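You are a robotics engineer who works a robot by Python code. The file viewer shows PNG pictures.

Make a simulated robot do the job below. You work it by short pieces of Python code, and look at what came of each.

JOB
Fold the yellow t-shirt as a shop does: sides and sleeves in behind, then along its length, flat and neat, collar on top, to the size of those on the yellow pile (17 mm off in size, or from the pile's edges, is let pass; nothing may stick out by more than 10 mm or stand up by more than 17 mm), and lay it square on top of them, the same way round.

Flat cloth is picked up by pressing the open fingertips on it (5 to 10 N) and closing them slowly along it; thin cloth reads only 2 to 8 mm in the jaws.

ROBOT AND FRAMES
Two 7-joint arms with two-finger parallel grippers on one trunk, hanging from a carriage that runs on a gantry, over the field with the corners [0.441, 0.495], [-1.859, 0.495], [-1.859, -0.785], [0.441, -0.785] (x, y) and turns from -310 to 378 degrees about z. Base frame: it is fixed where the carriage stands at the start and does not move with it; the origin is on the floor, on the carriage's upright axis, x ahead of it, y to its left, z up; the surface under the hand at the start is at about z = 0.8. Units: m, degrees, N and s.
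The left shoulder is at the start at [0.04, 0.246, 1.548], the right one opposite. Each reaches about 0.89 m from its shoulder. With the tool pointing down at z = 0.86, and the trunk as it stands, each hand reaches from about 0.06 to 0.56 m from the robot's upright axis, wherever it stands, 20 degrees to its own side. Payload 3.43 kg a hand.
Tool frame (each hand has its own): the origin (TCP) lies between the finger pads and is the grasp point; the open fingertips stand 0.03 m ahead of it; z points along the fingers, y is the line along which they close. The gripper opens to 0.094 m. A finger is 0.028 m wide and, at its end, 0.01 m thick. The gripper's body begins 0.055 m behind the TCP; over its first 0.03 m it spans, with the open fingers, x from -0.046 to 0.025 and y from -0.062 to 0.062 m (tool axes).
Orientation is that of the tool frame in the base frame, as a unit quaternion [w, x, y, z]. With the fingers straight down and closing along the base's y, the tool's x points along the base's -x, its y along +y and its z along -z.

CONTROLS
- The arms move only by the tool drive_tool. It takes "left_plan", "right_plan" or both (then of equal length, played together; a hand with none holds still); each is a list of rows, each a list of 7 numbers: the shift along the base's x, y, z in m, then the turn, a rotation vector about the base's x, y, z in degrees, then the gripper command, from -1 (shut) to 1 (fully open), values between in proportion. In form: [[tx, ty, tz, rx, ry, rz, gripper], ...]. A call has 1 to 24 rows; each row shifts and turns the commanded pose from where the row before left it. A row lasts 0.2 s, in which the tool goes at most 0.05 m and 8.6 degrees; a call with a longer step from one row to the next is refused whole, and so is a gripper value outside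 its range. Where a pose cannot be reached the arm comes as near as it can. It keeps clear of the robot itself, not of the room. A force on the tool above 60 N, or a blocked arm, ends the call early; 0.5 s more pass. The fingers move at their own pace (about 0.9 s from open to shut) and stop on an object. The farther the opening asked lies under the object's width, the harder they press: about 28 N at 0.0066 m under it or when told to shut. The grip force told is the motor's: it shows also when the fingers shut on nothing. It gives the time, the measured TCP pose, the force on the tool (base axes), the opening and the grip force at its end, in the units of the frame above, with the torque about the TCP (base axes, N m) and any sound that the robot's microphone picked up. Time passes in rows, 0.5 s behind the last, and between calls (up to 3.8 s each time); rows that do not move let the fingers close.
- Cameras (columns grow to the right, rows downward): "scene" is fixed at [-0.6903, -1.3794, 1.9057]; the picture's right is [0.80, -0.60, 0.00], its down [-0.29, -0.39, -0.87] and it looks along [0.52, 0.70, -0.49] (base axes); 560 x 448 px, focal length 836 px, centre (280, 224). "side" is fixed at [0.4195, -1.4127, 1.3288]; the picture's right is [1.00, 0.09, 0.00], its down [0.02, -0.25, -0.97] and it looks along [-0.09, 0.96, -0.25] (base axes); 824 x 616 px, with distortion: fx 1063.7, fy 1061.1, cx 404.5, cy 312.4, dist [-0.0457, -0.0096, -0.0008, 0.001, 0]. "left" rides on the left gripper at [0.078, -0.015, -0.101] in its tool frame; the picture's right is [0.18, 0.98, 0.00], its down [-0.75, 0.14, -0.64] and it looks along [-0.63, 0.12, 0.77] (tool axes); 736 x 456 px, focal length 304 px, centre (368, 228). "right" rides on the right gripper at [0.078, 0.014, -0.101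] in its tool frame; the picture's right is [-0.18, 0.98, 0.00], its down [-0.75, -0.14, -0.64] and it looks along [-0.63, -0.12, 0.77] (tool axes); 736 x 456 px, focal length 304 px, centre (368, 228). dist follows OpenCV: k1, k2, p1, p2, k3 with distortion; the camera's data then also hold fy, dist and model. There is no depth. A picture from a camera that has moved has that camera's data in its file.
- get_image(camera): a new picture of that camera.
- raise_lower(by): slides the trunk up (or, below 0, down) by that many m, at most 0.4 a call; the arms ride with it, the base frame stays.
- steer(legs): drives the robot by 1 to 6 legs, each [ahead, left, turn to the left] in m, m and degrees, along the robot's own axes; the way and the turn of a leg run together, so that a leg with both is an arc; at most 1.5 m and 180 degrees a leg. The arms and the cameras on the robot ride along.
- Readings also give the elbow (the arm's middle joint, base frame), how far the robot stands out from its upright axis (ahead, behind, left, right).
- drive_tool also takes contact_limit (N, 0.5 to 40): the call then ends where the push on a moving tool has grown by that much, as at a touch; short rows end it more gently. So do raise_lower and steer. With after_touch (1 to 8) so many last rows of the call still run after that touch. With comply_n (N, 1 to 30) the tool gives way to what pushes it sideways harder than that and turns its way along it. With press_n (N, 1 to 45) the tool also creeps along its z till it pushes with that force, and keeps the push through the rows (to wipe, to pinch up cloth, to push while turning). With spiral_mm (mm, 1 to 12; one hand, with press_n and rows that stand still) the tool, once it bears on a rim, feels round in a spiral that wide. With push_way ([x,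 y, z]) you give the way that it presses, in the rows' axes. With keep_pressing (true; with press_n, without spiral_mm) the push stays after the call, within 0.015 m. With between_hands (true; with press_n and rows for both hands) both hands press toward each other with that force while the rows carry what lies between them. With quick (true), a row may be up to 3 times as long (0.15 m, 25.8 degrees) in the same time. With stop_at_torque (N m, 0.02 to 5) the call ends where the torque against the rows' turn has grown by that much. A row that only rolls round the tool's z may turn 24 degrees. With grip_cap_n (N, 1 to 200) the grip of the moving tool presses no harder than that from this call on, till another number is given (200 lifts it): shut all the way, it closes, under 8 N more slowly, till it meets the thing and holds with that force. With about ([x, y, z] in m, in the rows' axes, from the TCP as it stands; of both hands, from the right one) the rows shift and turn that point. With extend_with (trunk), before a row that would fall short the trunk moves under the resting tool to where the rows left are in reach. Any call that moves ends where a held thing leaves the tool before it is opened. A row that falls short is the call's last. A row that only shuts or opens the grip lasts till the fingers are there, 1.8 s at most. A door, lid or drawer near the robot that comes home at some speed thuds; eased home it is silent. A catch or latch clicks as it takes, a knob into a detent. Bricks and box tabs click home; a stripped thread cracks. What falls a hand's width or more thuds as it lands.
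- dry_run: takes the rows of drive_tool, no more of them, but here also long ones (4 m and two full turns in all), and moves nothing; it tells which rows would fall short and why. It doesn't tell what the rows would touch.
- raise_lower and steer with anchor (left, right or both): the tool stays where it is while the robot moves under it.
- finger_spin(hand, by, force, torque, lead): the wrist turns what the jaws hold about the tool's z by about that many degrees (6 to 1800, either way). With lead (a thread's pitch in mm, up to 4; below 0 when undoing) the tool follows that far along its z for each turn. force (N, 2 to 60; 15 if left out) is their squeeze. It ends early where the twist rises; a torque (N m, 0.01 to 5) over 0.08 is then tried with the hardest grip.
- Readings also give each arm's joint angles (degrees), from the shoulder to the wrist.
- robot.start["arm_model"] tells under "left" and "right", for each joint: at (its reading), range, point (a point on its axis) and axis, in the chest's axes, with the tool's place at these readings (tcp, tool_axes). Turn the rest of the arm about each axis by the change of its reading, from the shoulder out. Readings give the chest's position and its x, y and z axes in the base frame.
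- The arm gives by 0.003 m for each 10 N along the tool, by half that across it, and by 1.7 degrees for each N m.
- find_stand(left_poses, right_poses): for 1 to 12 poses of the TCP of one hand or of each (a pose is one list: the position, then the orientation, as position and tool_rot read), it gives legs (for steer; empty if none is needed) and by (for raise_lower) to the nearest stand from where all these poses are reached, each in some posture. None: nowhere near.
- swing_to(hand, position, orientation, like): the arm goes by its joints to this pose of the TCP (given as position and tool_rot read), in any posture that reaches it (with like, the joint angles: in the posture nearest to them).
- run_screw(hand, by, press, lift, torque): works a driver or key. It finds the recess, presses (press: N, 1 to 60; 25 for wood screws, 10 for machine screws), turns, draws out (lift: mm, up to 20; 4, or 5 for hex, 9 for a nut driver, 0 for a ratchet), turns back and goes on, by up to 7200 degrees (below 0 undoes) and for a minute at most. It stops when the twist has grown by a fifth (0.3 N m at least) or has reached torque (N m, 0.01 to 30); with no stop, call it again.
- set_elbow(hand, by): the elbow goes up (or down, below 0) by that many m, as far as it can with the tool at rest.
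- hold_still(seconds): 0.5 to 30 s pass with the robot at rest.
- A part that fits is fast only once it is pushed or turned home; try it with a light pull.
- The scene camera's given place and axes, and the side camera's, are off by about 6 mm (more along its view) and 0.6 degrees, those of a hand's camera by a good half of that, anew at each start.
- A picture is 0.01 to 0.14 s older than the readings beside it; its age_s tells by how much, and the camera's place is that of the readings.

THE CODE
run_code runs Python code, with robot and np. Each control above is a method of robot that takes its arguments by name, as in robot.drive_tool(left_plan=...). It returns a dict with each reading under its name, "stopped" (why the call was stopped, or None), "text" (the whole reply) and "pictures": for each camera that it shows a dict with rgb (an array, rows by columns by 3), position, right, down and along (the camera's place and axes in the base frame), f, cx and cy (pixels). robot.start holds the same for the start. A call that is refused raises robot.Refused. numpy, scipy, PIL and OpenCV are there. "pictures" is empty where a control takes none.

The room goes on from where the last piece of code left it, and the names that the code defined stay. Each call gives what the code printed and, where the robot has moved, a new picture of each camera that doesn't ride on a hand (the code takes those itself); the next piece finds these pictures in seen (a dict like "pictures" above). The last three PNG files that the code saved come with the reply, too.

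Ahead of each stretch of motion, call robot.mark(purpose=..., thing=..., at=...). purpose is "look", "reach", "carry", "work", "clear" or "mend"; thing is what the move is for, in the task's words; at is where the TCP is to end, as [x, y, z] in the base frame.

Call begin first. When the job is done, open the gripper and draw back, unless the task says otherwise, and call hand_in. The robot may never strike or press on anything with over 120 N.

Request:
begin()

```text
The code runs in /workdir/runs/start0.
t: 0.0
left_position: [0.4569, 0.0758, 1.0119]
left_tool_rot: [0.0, 0.0, 1.0, 0.0]
left_contact_force: [0.0, 0.0, 0.0]
left_wrist_torque: [0.0, 0.0, 0.0]
left_opening: 0.0939
left_gripper_force: 0.1
left_joint angles: [9.1, -3.7, -22.0, 82.4, 0.3, -92.2, 22.1]
left_elbow: [0.122, 0.213, 1.219]
right_position: [0.3359, -0.2031, 1.0873]
right_tool_rot: [0.001, 0.001, 1.0, 0.0]
right_contact_force: [0.0, 0.0, 0.0]
right_wrist_torque: [0.0, 0.0, 0.0]
right_opening: 0.0939
right_gripper_force: 0.1
right_joint angles: [-15.3, -2.3, -3.2, 120.2, -11.6, -105.3, 13.7]
right_elbow: [-0.019, -0.231, 1.213]
trunk travel left (down, up): [-0.781, 0.0]
robot x, y, heading: [-0.0006, 0.0016, -0.0]
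stands out: [0.51, 0.09, 0.31, 0.31]
chest position: [-0.0, -0.0, 1.548]
chest axes: [[1.0, 0.0, 0.0], [0.0, 1.0, 0.0], [0.0, 0.0, 1.0]]
at 0 s; pictures: scene, side
```

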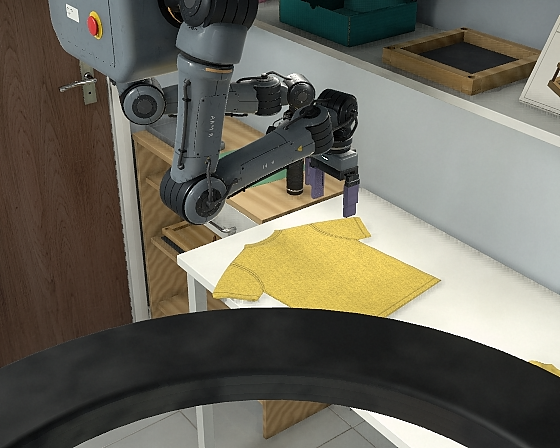

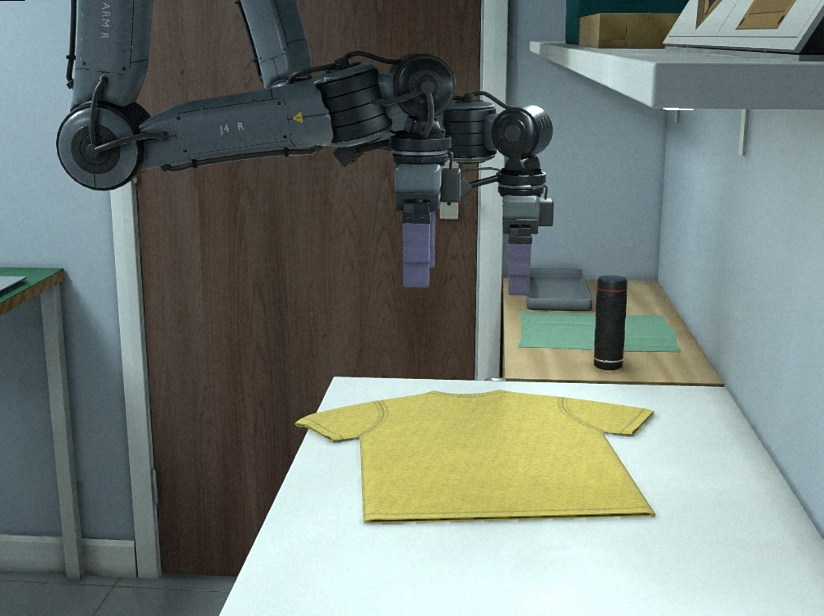

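```python
from PIL import Image
import json
print(robot.start.keys())
P={}
for c in ['scene','side','left','right']:
    r=robot.get_image(camera=c)
    p=r['pictures'][c]; P[c]=p
    print(c,{k:v for k,v in p.items() if k!='rgb'})
    Image.fromarray(p['rgb']).save(f'{c}0.png')
print(robot.start['arm_model'])
Image.fromarray(P['scene']['rgb']).resize((1400,1120),Image.LANCZOS).save('scene0b.png')
```

```text
dict_keys(['stopped', 'text', 't', 'left_position', 'left_tool_rot', 'left_contact_force', 'left_wrist_torque', 'left_opening', 'left_gripper_force', 'left_joint angles', 'left_elbow', 'right_position', 'right_tool_rot', 'right_contact_force', 'right_wrist_torque', 'right_opening', 'right_gripper_force', 'right_joint angles', 'right_elbow', 'trunk travel left (down, up)', 'robot x, y, heading', 'stands out', 'chest position', 'chest axes', 'pictures', 'arm_model'])
scene {'position': array([-0.6903, -1.3794,  1.9057]), 'right': array([ 0.7995, -0.6007,  0.    ]), 'down': array([-0.2949, -0.3925, -0.8712]), 'along': array([ 0.5233,  0.6965, -0.4909]), 'f': 836.0, 'cx': 280.0, 'cy': 224.0, 'age_s': 0.074}
side {'position': array([ 0.4195, -1.4127,  1.3288]), 'right': array([0.996 , 0.0898, 0.    ]), 'down': array([ 0.0228, -0.2524, -0.9674]), 'along': array([-0.0869,  0.9634, -0.2534]), 'f': 1063.7, 'cx': 404.5, 'cy': 312.4, 'fy': 1061.1, 'dist': array([-0.0457, -0.0096, -0.0008,  0.001 ,  0.    ]), 'model': 'radial', 'age_s': 0.072}
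left {'position': array([0.3791, 0.0603, 1.1126]), 'right': array([-0.1846,  0.9829,  0.001 ]), 'down': array([0.7532, 0.1409, 0.6425]), 'along': array([ 0.6313,  0.1194, -0.7663]), 'f': 303.8, 'cx': 368.0, 'cy': 228.0, 'age_s': 0.063}
right {'position': array([ 0.2574, -0.1895,  1.1883]), 'right': array([0.1851, 0.9827, 0.0016]), 'down': array([ 0.752 , -0.1426,  0.6436]), 'along': array([ 0.6327, -0.118 , -0.7654]), 'f': 303.8, 'cx': 368.0, 'cy': 228.0, 'age_s': 0.071}
{'left': {'at': [9.07, -3.66, -22.02, 82.41, 0.26, -92.2, 22.07], 'range': [[-66.0, 170.0], [-23.0, 147.0], [-147.0, 147.0], [2.0, 144.0], [-84.0, 84.0], [-115.0, 115.0], [-172.0, 172.0]], 'point': [[0.04, 0.1732, 0.0], [0.04, 0.2462, 0.0], [0.056, 0.2397, -0.1001], [0.1218, 0.2129, -0.3286], [0.3846, 0.1051, -0.349], [0.4569, 0.0757, -0.3461], [0.4569, 0.0758, -0.4011]], 'axis': [[0.0, -1.0, 0.0], [0.9875, 0.0, 0.1576], [-0.1572, 0.0638, 0.9855], [-0.3796, -0.9252, -0.0007], [-0.0354, 0.0138, 0.9993], [-0.3755, -0.9268, -0.0005], [0.0001, -0.0006, 1.0]], 'slides': [False, False, False, False, False, False, False], 'tcp': [0.4569, 0.0758, -0.5361], 'tool_axes': [[-1.0, -0.0002, 0.0001], [-0.0002, 1.0, 0.0006], [-0.0001, 0.0006, -1.0]]}, 'right': {'at': [-15.26, -2.32, -3.17, 120.2, -11.62, -105.26, 13.74], 'range': [[-66.0, 170.0], [-23.0, 147.0], [-147.0, 147.0], [2.0, 144.0], [-84.0, 84.0], [-115.0, 115.0], [-172.0, 172.0]], 'point': [[0.04, -0.1732, 0.0], [0.04, -0.2462, 0.0], [0.0133, -0.2421, -0.098], [-0.019, -0.2307, -0.3347], [0.2623, -0.221, -0.2914], [0.3355, -0.2032, -0.2707], [0.3356, -0.2032, -0.3257]], 'axis': [[0.0, -1.0, 0.0], [-0.9647, 0.0, 0.2632], [-0.263, 0.0405, -0.9639], [0.0428, -0.9976, -0.0536], [0.2575, 0.0628, -0.9642], [0.2363, -0.9717, -0.0002], [0.0017, 0.0007, -1.0]], 'slides':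 [False, False, False, False, False, False, False], 'tcp': [0.3359, -0.2031, -0.4607], 'tool_axes': [[-1.0, 0.0013, -0.0017], [0.0013, 1.0, 0.0007], [0.0017, 0.0007, -1.0]]}}
at 0 s; pictures: left0.png, right0.png, scene0b.png
```

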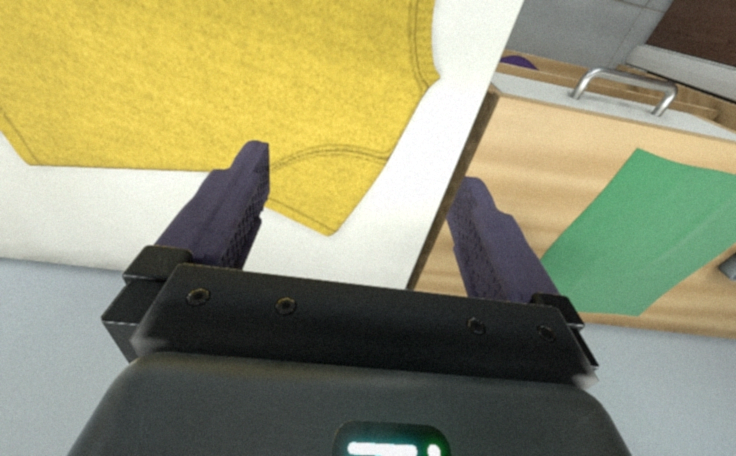

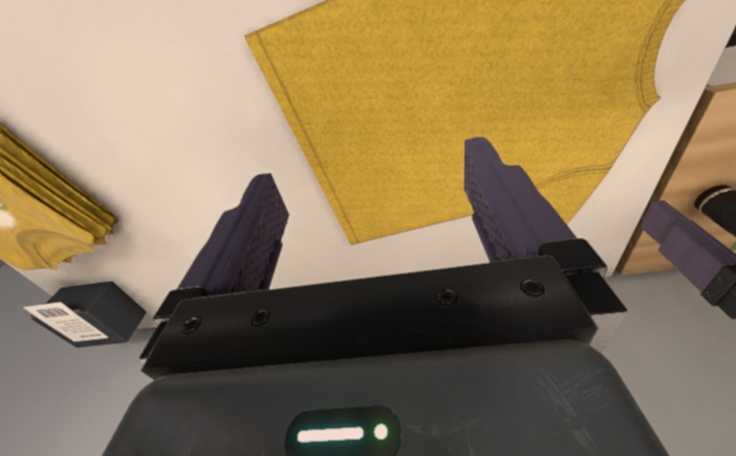

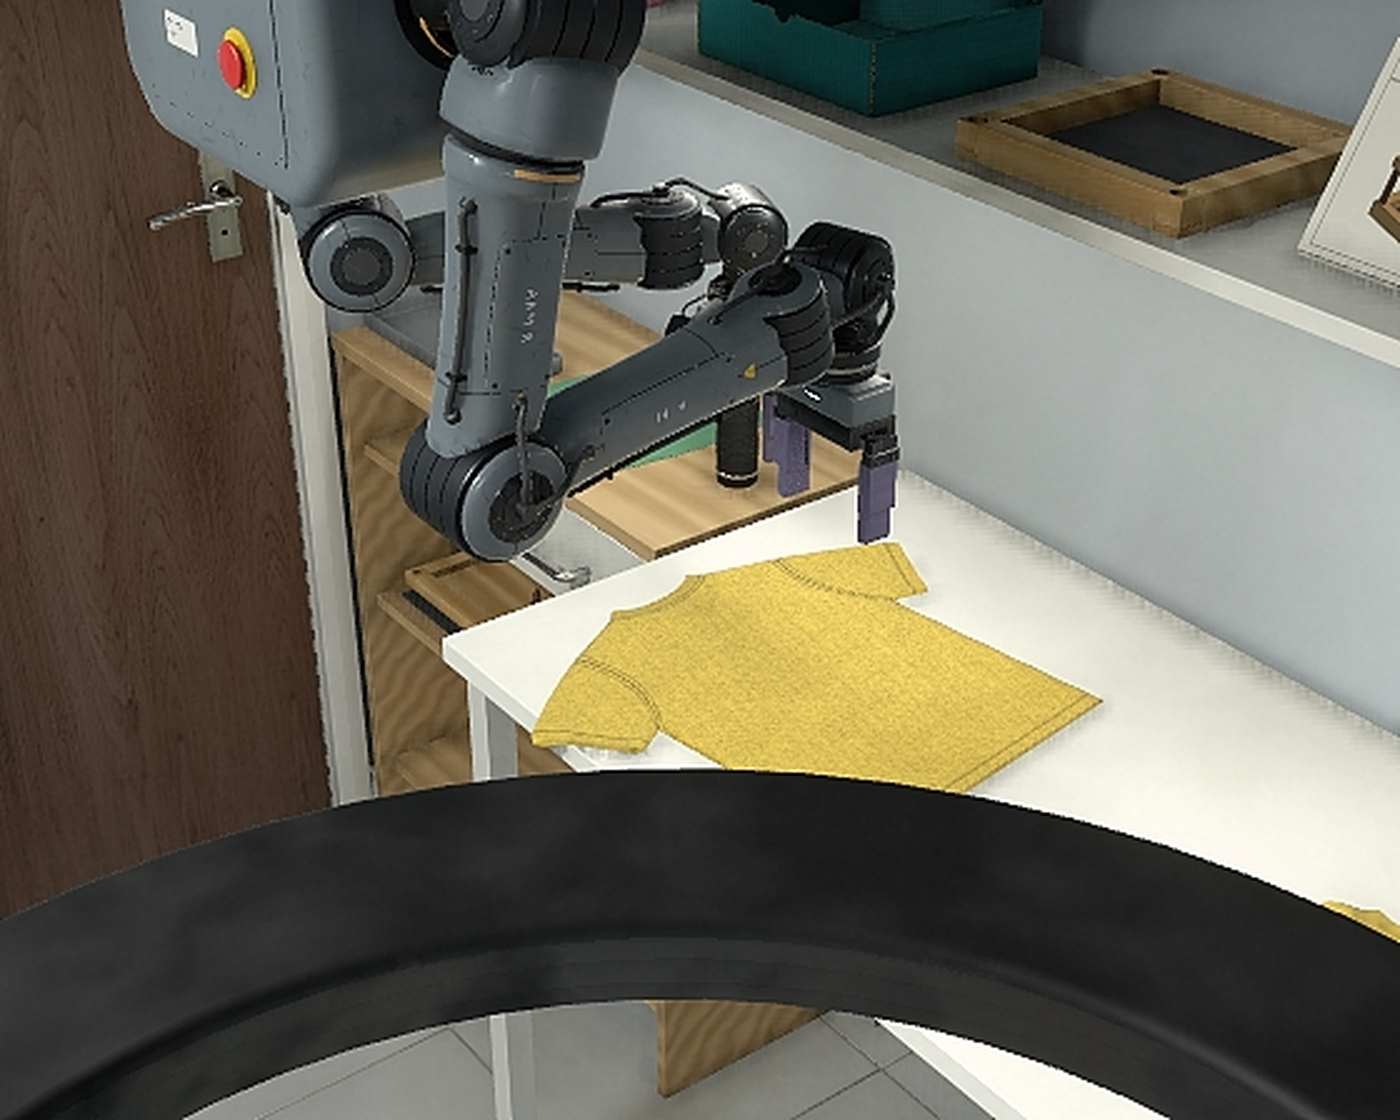

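```python
import cv2
def ray(p,u,v):
    fx=p['f']; fy=p.get('fy',fx)
    x=(u-p['cx'])/fx; y=(v-p['cy'])/fy
    if 'dist' in p:
        K=np.array([[fx,0,p['cx']],[0,fy,p['cy']],[0,0,1]])
        x,y=cv2.undistortPoints(np.array([[[u,v]]],float),K,np.array(p['dist']))[0,0]
    d=np.array(p['along'])+x*np.array(p['right'])+y*np.array(p['down'])
    return np.array(p['position']),d/np.linalg.norm(d)
def hit(p,u,v,z):
    o,d=ray(p,u,v); return o+d*(z-o[2])/d[2]
def proj(p,X):
    X=np.asarray(X,float); D=X-np.array(p['position'])
    zz=D@np.array(p['along']); x=D@np.array(p['right'])/zz; y=D@np.array(p['down'])/zz
    if 'dist' in p:
        k1,k2,p1,p2,k3=p['dist']; r2=x*x+y*y; s=1+k1*r2+k2*r2*r2+k3*r2**3
        x,y=x*s+2*p1*x*y+p2*(r2+2*x*x), y*s+p1*(r2+2*y*y)+2*p2*x*y
    u=p['cx']+p['f']*x; v=p['cy']+p.get('fy',p['f'])*y
    u=np.where(zz>0.01,u,-1e4)
    return np.stack([u,v],-1)
def tri(obs):
    A=np.zeros((3,3));b=np.zeros(3)
    for p,u,v in obs:
        o,d=ray(p,u,v); M=np.eye(3)-np.outer(d,d); A+=M;b+=M@o
    X=np.linalg.solve(A,b)
    return X,[np.round(proj(p,X)-[u,v],1) for p,u,v in obs]
def top(p,z,xr=(0.05,0.85),yr=(-0.95,0.25),res=0.001,grid=0.05):
    # picture: up=+x, left=+y
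    xs=np.arange(xr[1],xr[0],-res); ys=np.arange(yr[1],yr[0],-res)
    Y,X=np.meshgrid(ys,xs)
    uv=proj(p,np.stack([X,Y,np.full_like(X,z)],-1)).astype(np.float32)
    im=cv2.remap(np.ascontiguousarray(p['rgb']),uv[...,0],uv[...,1],cv2.INTER_CUBIC)
    if grid:
        ov=im.copy()
        for x in np.arange(np.ceil(xr[0]/grid)*grid,xr[1],grid):
            r=int(round((xr[1]-x)/res)); cv2.line(ov,(0,r),(im.shape[1],r),(0,0,255),1)
        for y in np.arange(np.ceil(yr[0]/grid)*grid,yr[1],grid):
            c=int(round((yr[1]-y)/res)); cv2.line(ov,(c,0),(c,im.shape[0]),(0,0,255),1)
        im=cv2.addWeighted(im,0.7,ov,0.3,0)
        for x in np.arange(np.ceil(xr[0]/grid)*grid,xr[1],grid):
            r=int(round((xr[1]-x)/res)); cv2.putText(im,f'{x:.2f}',(2,r-2),0,0.4,(255,0,0),1)
        for y in np.arange(np.ceil(yr[0]/grid)*grid,yr[1],grid):
            c=int(round((yr[1]-y)/res)); cv2.putText(im,f'{y:.2f}',(c-16,12),0,0.36,(255,0,0),1)
    return im
def save(im,n): Image.fromarray(im).save(n)
def crop(p,box,s,n):
    Image.fromarray(p['rgb']).crop(box).resize(((box[2]-box[0])*s,(box[3]-box[1])*s),Image.BICUBIC).save(n)
print('hem far',tri([(P['side'],655,515),(P['scene'],441,280.5),(P['right'],352,244),(P['left'],28,164)]))
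print('hem near',tri([(P['side'],364,521),(P['right'],246,37)]))
print('neck far',tri([(P['side'],501,390),(P['scene'],275,230),(P['right'],660,98),(P['left'],440,78)]))
print('sleeve far',tri([(P['side'],655,410),(P['scene'],359,217),(P['left'],333,236)]))
for c in ['side','right','left']:
    save(top(P[c],0.8),f'top_{c}.png')
```

```text
hem far (array([ 0.60781177, -0.28230367,  0.80666024]), [array([ 3.7, -6.1]), array([-1.3,  4.2]), array([0.4, 2. ]), array([-1. , -1.2])])
hem near (array([ 0.28100841, -0.33004347,  0.80107347]), [array([ 4.2, -0.1]), array([-2.5, -4.9])])
neck far (array([0.43509132, 0.1380901 , 0.81056153]), [array([ 4.8, -5.6]), array([0.5, 4.2]), array([ 4.5, -0.8]), array([ 0.4, -5.1])])
sleeve far (array([0.65399305, 0.06350562, 0.81050789]), [array([ 2.9, -5.1]), array([-1.6,  3.8]), array([-0.9,  2. ])])
at 0 s; pictures: top_side.png, top_right.png, top_left.png
```

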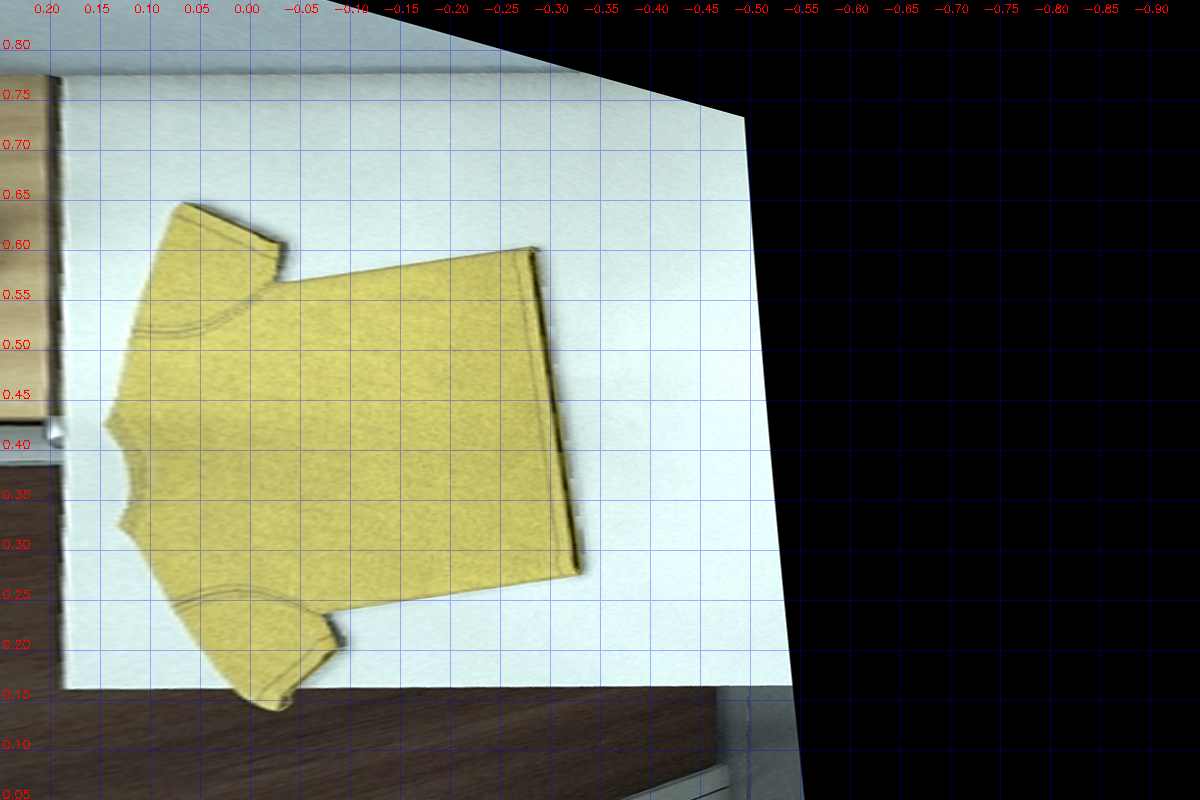

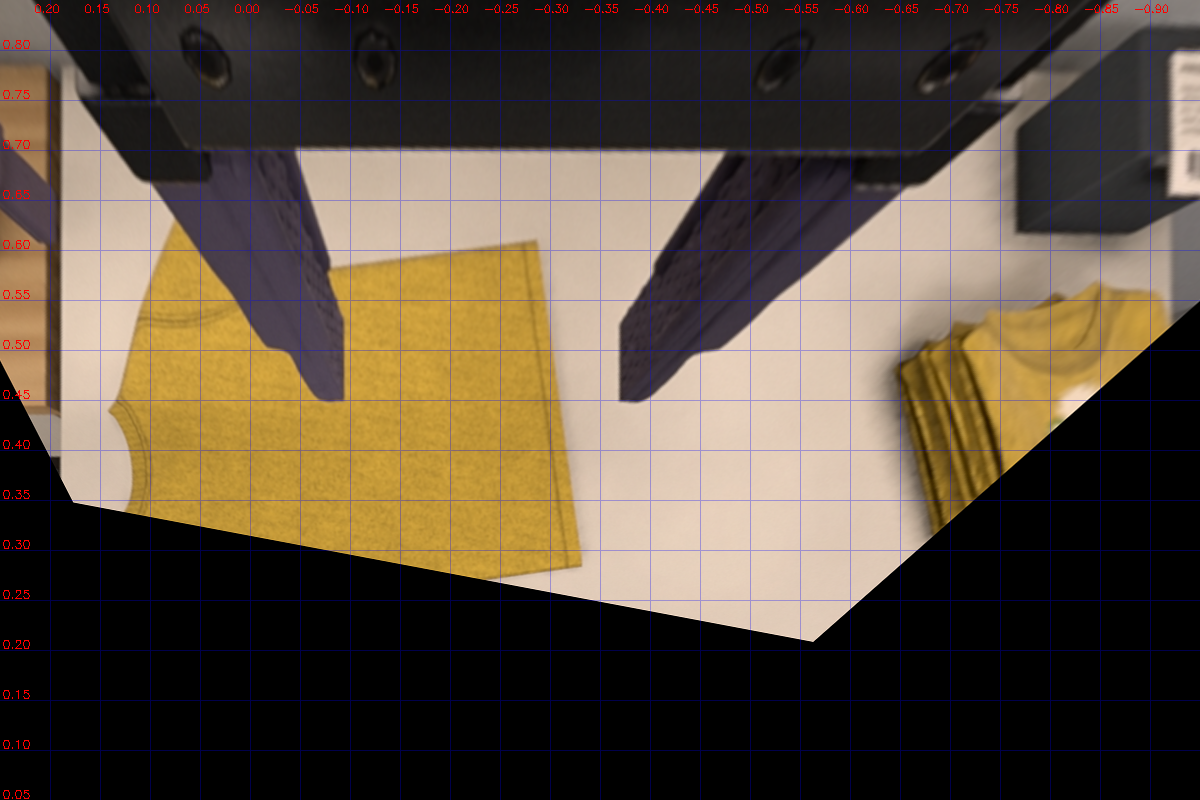

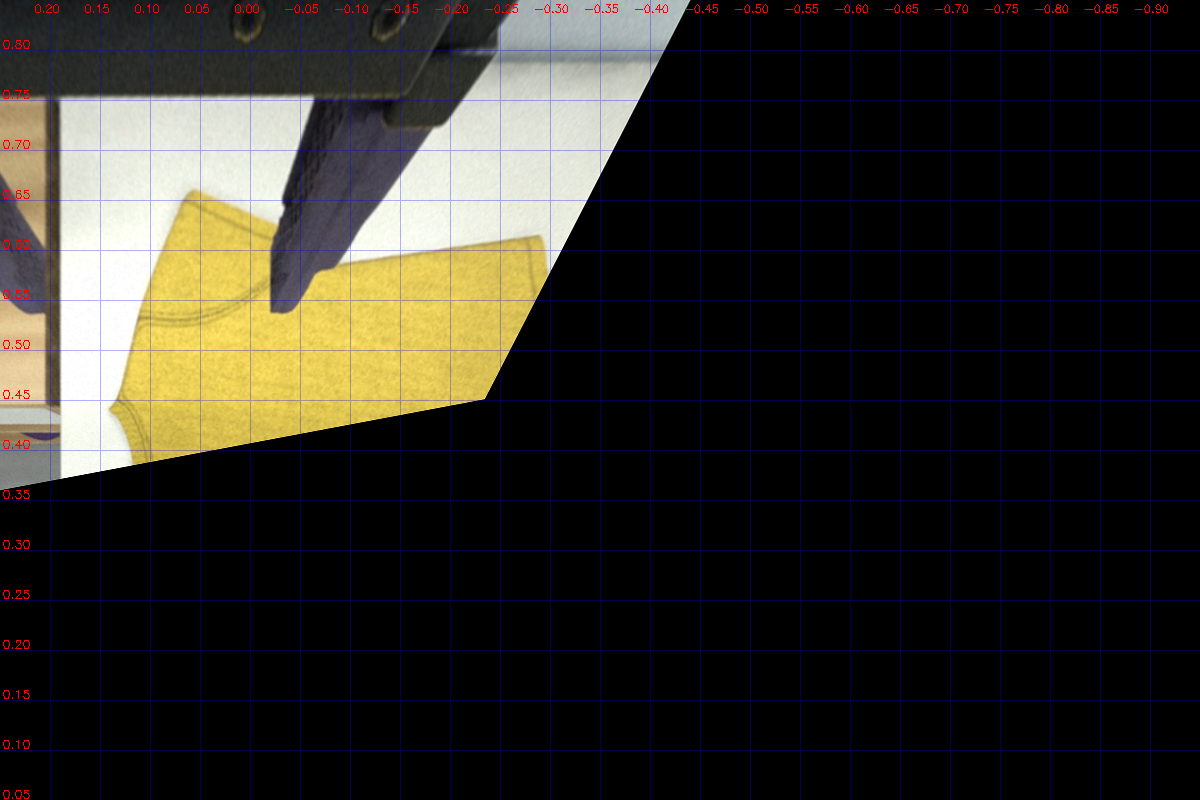

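```python
from scipy.spatial.transform import Rotation as Rot
def plane_hit(pa,uv1,uv2,pb,uv):
    o,d1=ray(pa,*uv1);_,d2=ray(pa,*uv2);n=np.cross(d1,d2)
    ob,db=ray(pb,*uv); return ob+db*((o-ob)@n)/(db@n)
print('shelf top front far',plane_hit(P['scene'],(258,21),(560,136),P['side'],(530,43)))
print('shelf top front near',plane_hit(P['scene'],(258,21),(560,136),P['side'],(655,63)))
print('shelf bottom front near',plane_hit(P['scene'],(258,29),(560,146),P['side'],(653,108)))
crop(P['right'],(0,100,200,360),5,'a.png')
crop(P['scene'],(480,320,560,400),8,'b.png')
crop(P['side'],(280,370,680,540),4,'c.png')
r=robot.dry_run(right_plan=[[-0.03,-0.52,0.04,0,8,0,1]])
print(r['text'])
```

```text
shelf top front far [0.56588641 4.64638561 1.28732472]
shelf top front near [ 0.54177081 -0.52108224  1.30735706]
shelf bottom front near [0.81928241 1.49397859 1.14182485]
right hand would fall short: row 1 (row 1: the arm would meet the robot's body; short by 0.521 m and 8.0 degrees; another posture of the arm reaches the last pose; with extend_with the robot looks for a place from which the rows are in reach)
at 0 s; pictures: scene, side, a.png, b.png, c.png
```

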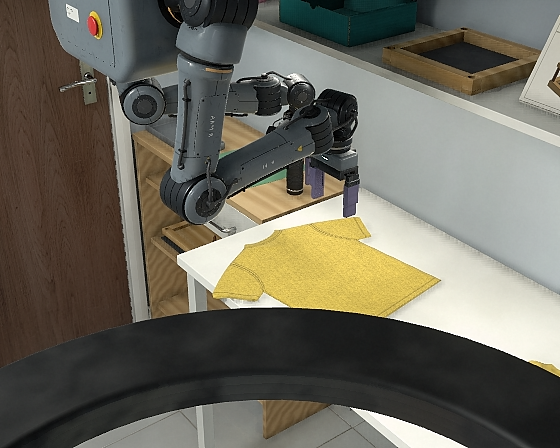

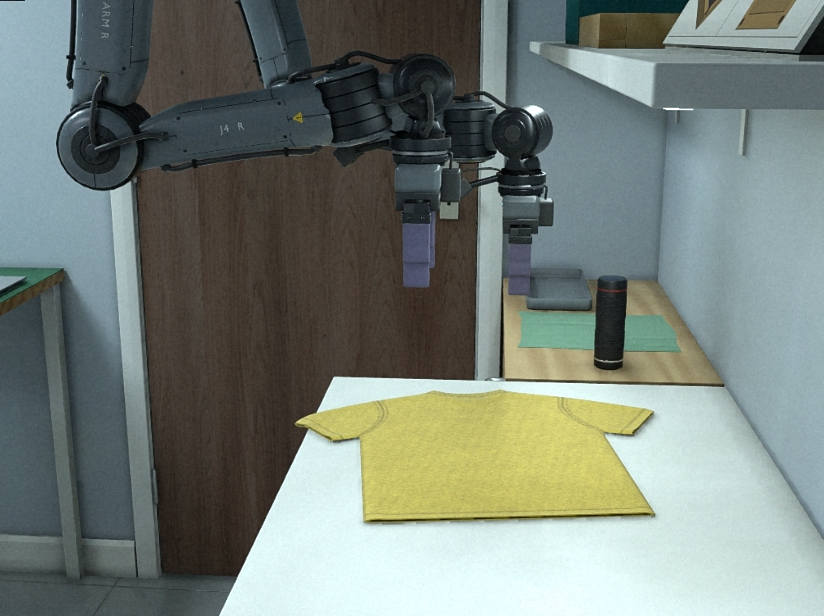

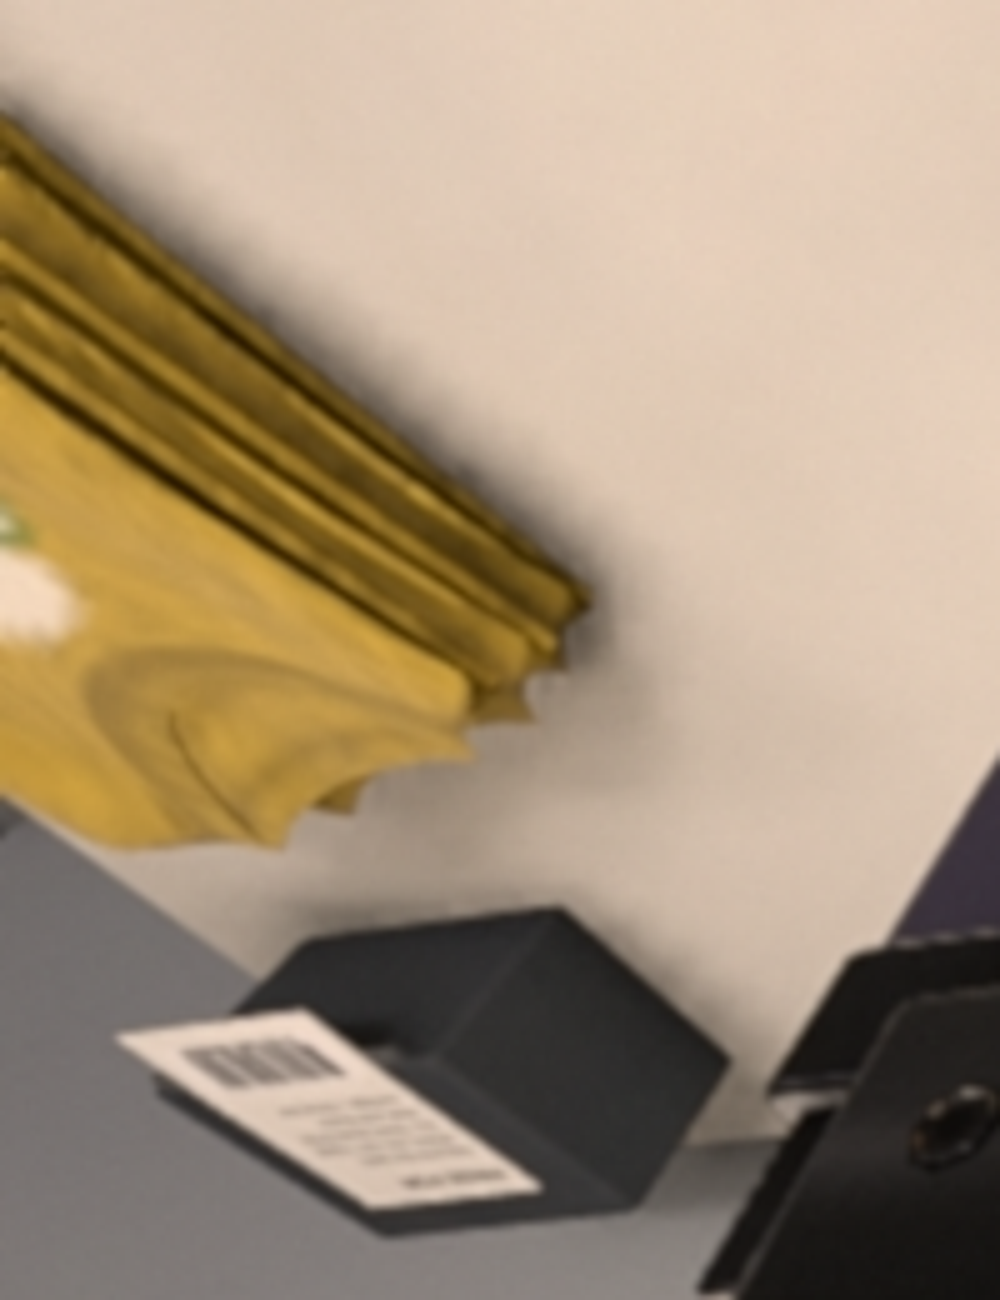

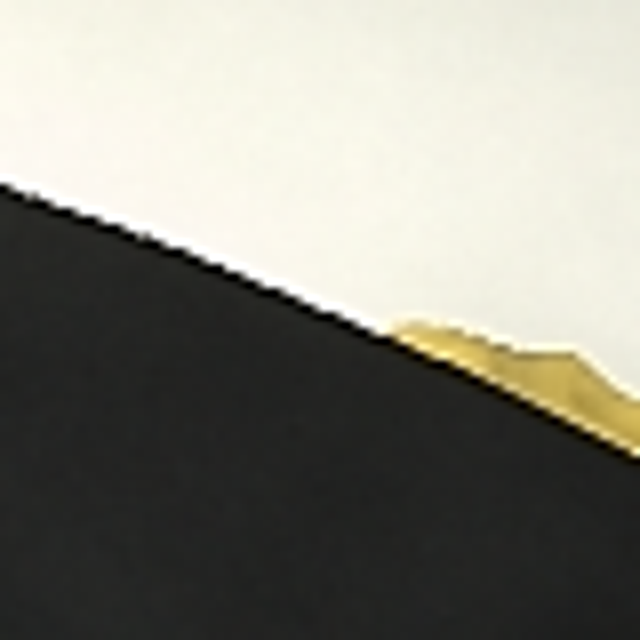

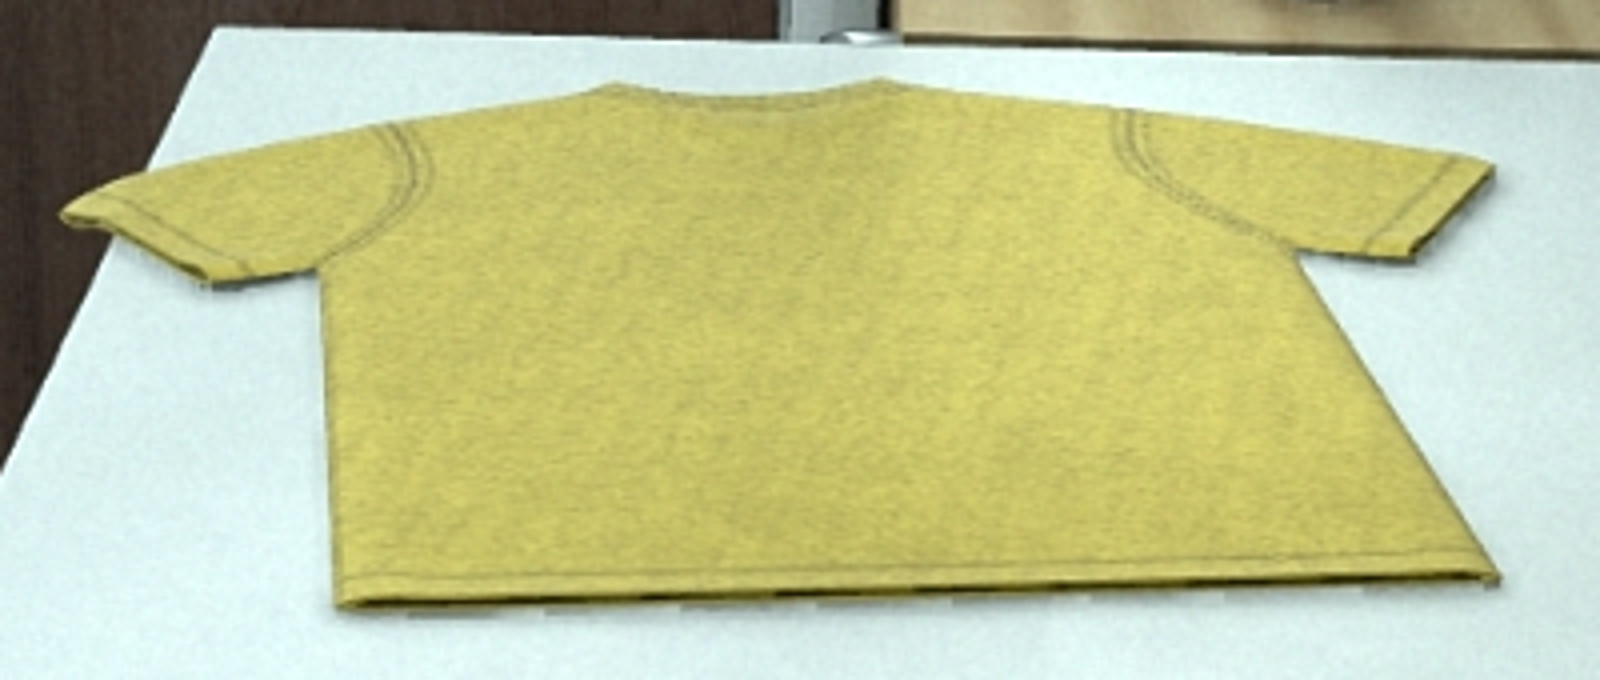

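```python
def lin(d,rv,n,g=1): return [[*(np.array(d)/n),*(np.array(rv)/n),g] for _ in range(n)]
for d,rv in [((-0.03,-0.52,0.04),(0,8,0)),((-0.03,-0.52,0.0),(0,0,0)),((0,-0.45,-0.02),(0,0,0)),((-0.03,-0.40,0.0),(0,0,-30)),((0.0,-0.35,0.0),(0,0,-60)),((0.0,-0.45,0.0),(-15,10,0))]:
    print(d,rv,robot.dry_run(right_plan=lin(d,rv,12))['text'])
```

```text
(-0.03, -0.52, 0.04) (0, 8, 0) right hand would fall short: row 1, 2, 3, 4, 5, 6, 7, 8, 9, 10, 11, 12 (row 1: the arm would meet the robot's body; short by 0.042 m and 1.0 degrees; another posture of the arm reaches the last pose; with extend_with the robot looks for a place from which the rows are in reach)
(-0.03, -0.52, 0.0) (0, 0, 0) right hand would fall short: row 1, 2, 3, 4, 5, 6, 7, 8, 9, 10, 11, 12 (row 1: the arm would meet the robot's body; short by 0.041 m and 0.0 degrees; another posture of the arm reaches the last pose; with extend_with the robot looks for a place from which the rows are in reach)
(0, -0.45, -0.02) (0, 0, 0) right hand would fall short: row 1, 2, 3, 4, 5, 6, 7, 8, 9, 10, 11, 12 (row 1: the arm would meet the robot's body; short by 0.019 m and 0.0 degrees; another posture of the arm reaches the last pose; with extend_with the robot looks for a place from which the rows are in reach)
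(-0.03, -0.4, 0.0) (0, 0, -30) right hand would fall short: row 1, 2, 3, 4, 5, 6, 7, 8, 9, 10, 11, 12 (row 1: the arm would meet the robot's body; short by 0.007 m and 1.0 degrees; another posture of the arm reaches the last pose; with extend_with the robot looks for a place from which the rows are in reach)
(0.0, -0.35, 0.0) (0, 0, -60) right hand would fall short: row 5, 6, 7, 8, 9, 10, 11, 12 (row 5: the arm would meet the robot's body; short by 0.004 m and 1.0 degrees; another posture of the arm reaches the last pose; with extend_with the robot looks for a place from which the rows are in reach)
(0.0, -0.45, 0.0) (-15, 10, 0) right hand would fall short: row 1, 2, 3, 4, 5, 6, 7, 8, 9, 10, 11, 12 (row 1: the arm would meet the robot's body; short by 0.035 m and 1.0 degrees; another posture of the arm reaches the last pose; with extend_with the robot looks for a place from which the rows are in reach)
at 0 s; pictures: scene, side
```

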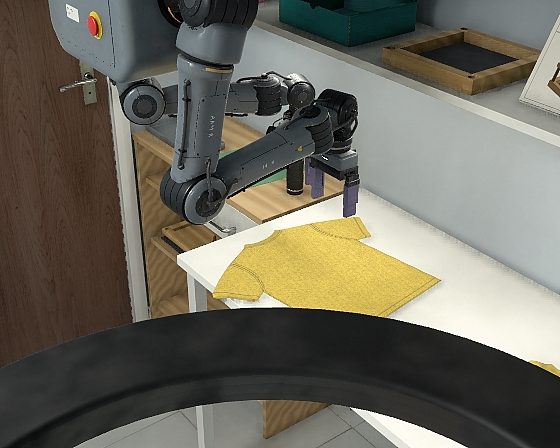

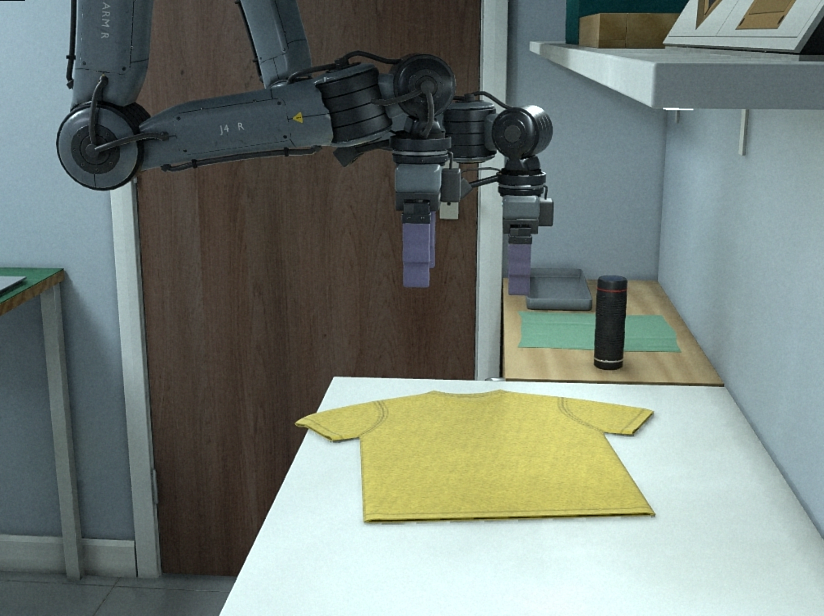

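```python
robot.mark(purpose="look",thing="yellow pile",at=[0.29,-0.745,1.087])
r=robot.steer(legs=[[-0.045,-0.543,0]])
print(r['text'])
def snap(tag,cams=('left','right'),sv=True):
    Q={}
    for c in cams:
        Q[c]=robot.get_image(camera=c)['pictures'][c]
        if sv: save(Q[c]['rgb'],f'{c}_{tag}.png')
    return Q
L1=snap('look')
save(top(L1['right'],0.86,xr=(0.15,0.65),yr=(-1.0,-0.5),res=0.0005),'t.png')
```

```text
t: 3.3
left_position: [0.4117, -0.4666, 1.0119]
left_tool_rot: [0.0, 0.001, 1.0, 0.0]
left_contact_force: [-1.0, -0.1, -0.2]
left_wrist_torque: [0.06, -0.07, -0.09]
left_opening: 0.0939
left_gripper_force: 0.0
left_joint angles: [9.1, -3.6, -22.0, 82.4, 0.3, -92.2, 22.1]
left_elbow: [0.077, -0.329, 1.219]
right_position: [0.2901, -0.7453, 1.0873]
right_tool_rot: [0.001, 0.002, 1.0, 0.0]
right_contact_force: [1.2, 0.8, -0.1]
right_wrist_torque: [-0.06, 0.2, 0.23]
right_opening: 0.0939
right_gripper_force: 0.0
right_joint angles: [-15.3, -2.3, -3.2, 120.2, -11.6, -105.3, 13.7]
right_elbow: [-0.065, -0.772, 1.213]
trunk travel left (down, up): [-0.781, 0.0]
robot x, y, heading: [-0.0425, -0.5393, -0.2]
stands out: [0.51, 0.09, 0.31, 0.31]
chest position: [-0.0454, -0.5418, 1.548]
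chest axes: [[1.0, -0.0015, 0.0], [0.0015, 1.0, -0.0001], [0.0, 0.0001, 1.0]]
at 3 s; pictures: scene, side, left_look.png, right_look.png, t.png
```

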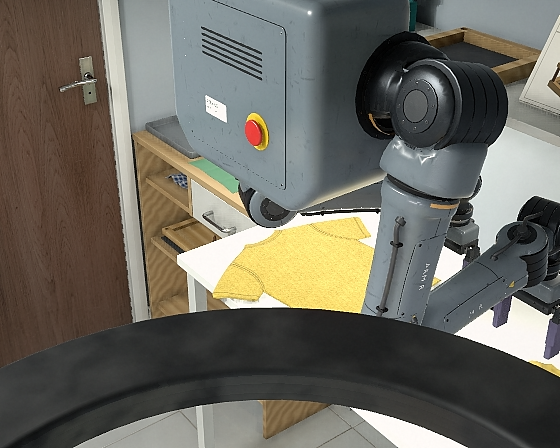

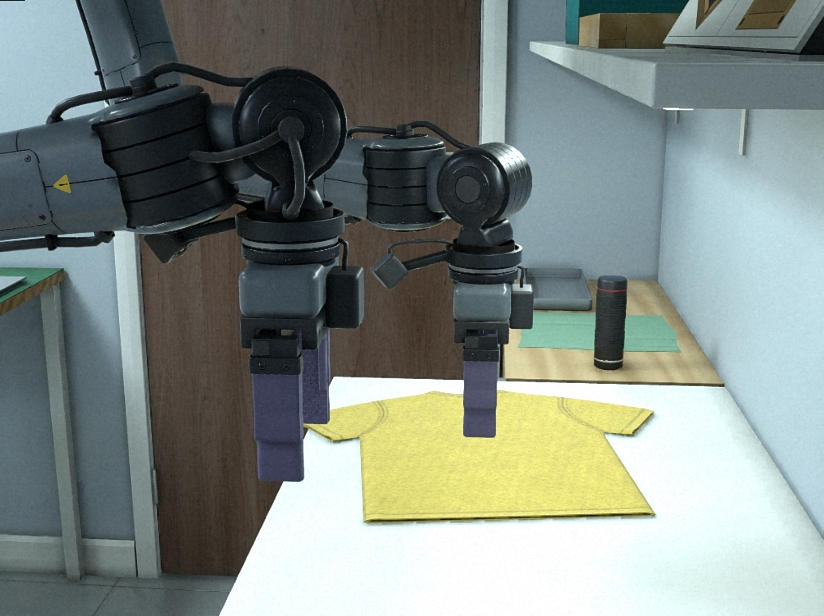

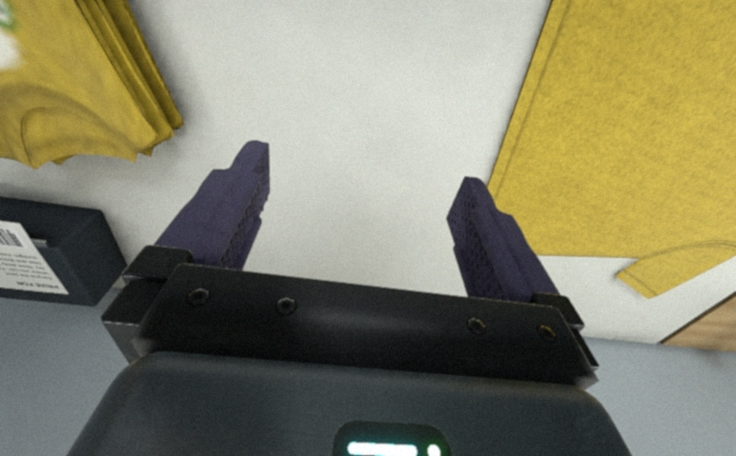

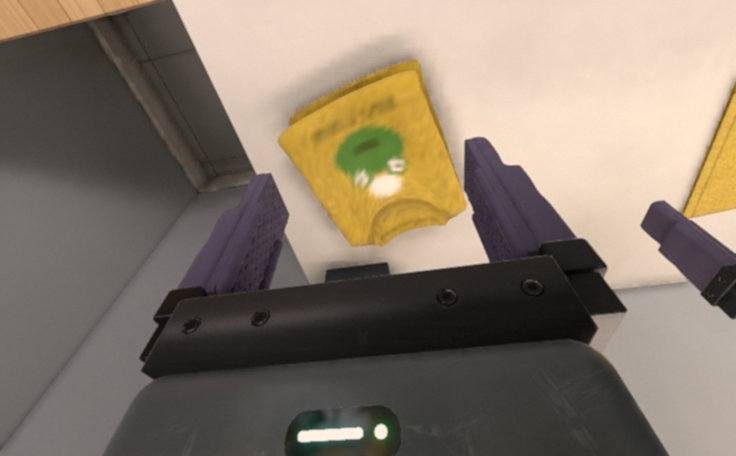

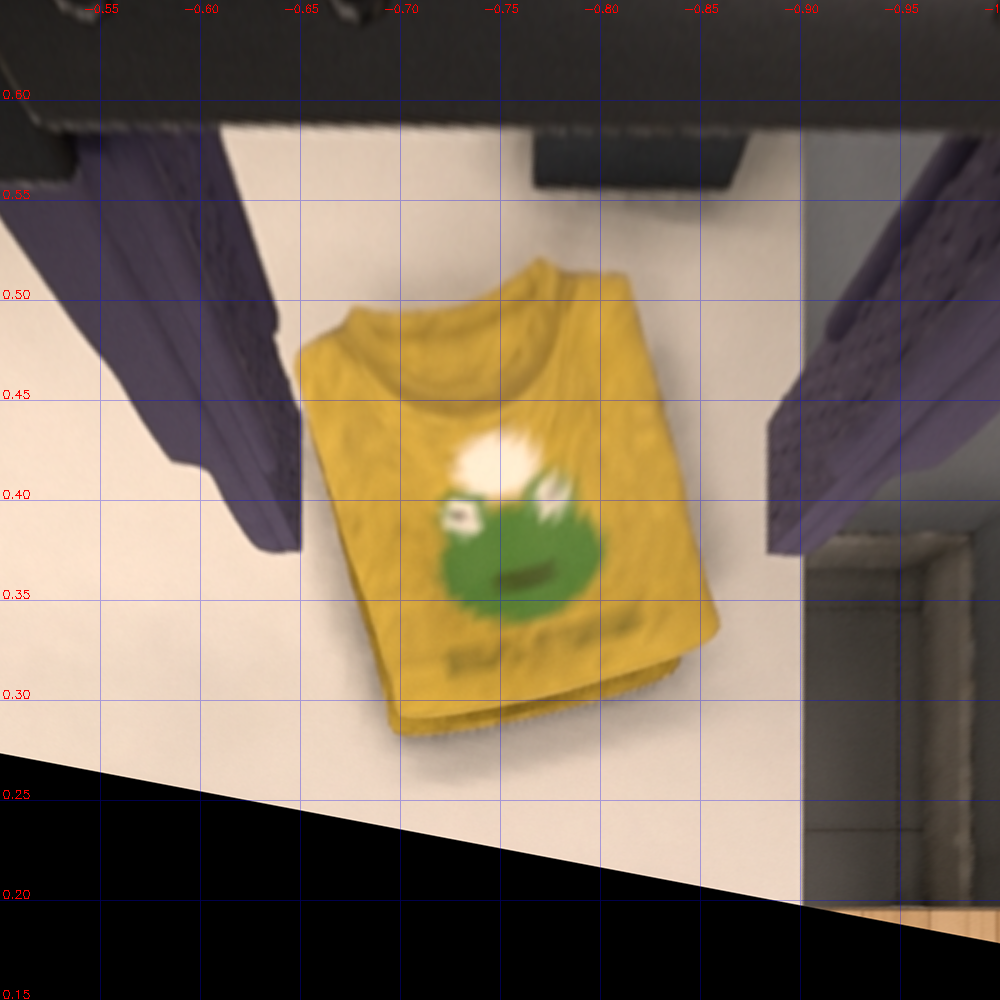

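```python
def avgsnap(c,n=6):
    ims=[];
    for i in range(n):
        p=robot.get_image(camera=c)['pictures'][c]; ims.append(p['rgb'].astype(float))
    p=dict(p); p['rgb']=np.clip(np.mean(ims,0),0,255).astype(np.uint8); return p
L1={c:avgsnap(c) for c in ['left','right']}
crop(L1['right'],(260,40,490,270),5,'a.png')
crop(L1['left'],(0,0,220,200),5,'b.png')
ims=[top(p,0.85,xr=(0.25,0.56),yr=(-0.9,-0.6),res=0.0006) for p in [P['right'],L1['right'],L1['left']]]
save(np.hstack(ims),'c.png')
```

```text
at 3 s; pictures: a.png, b.png, c.png
```

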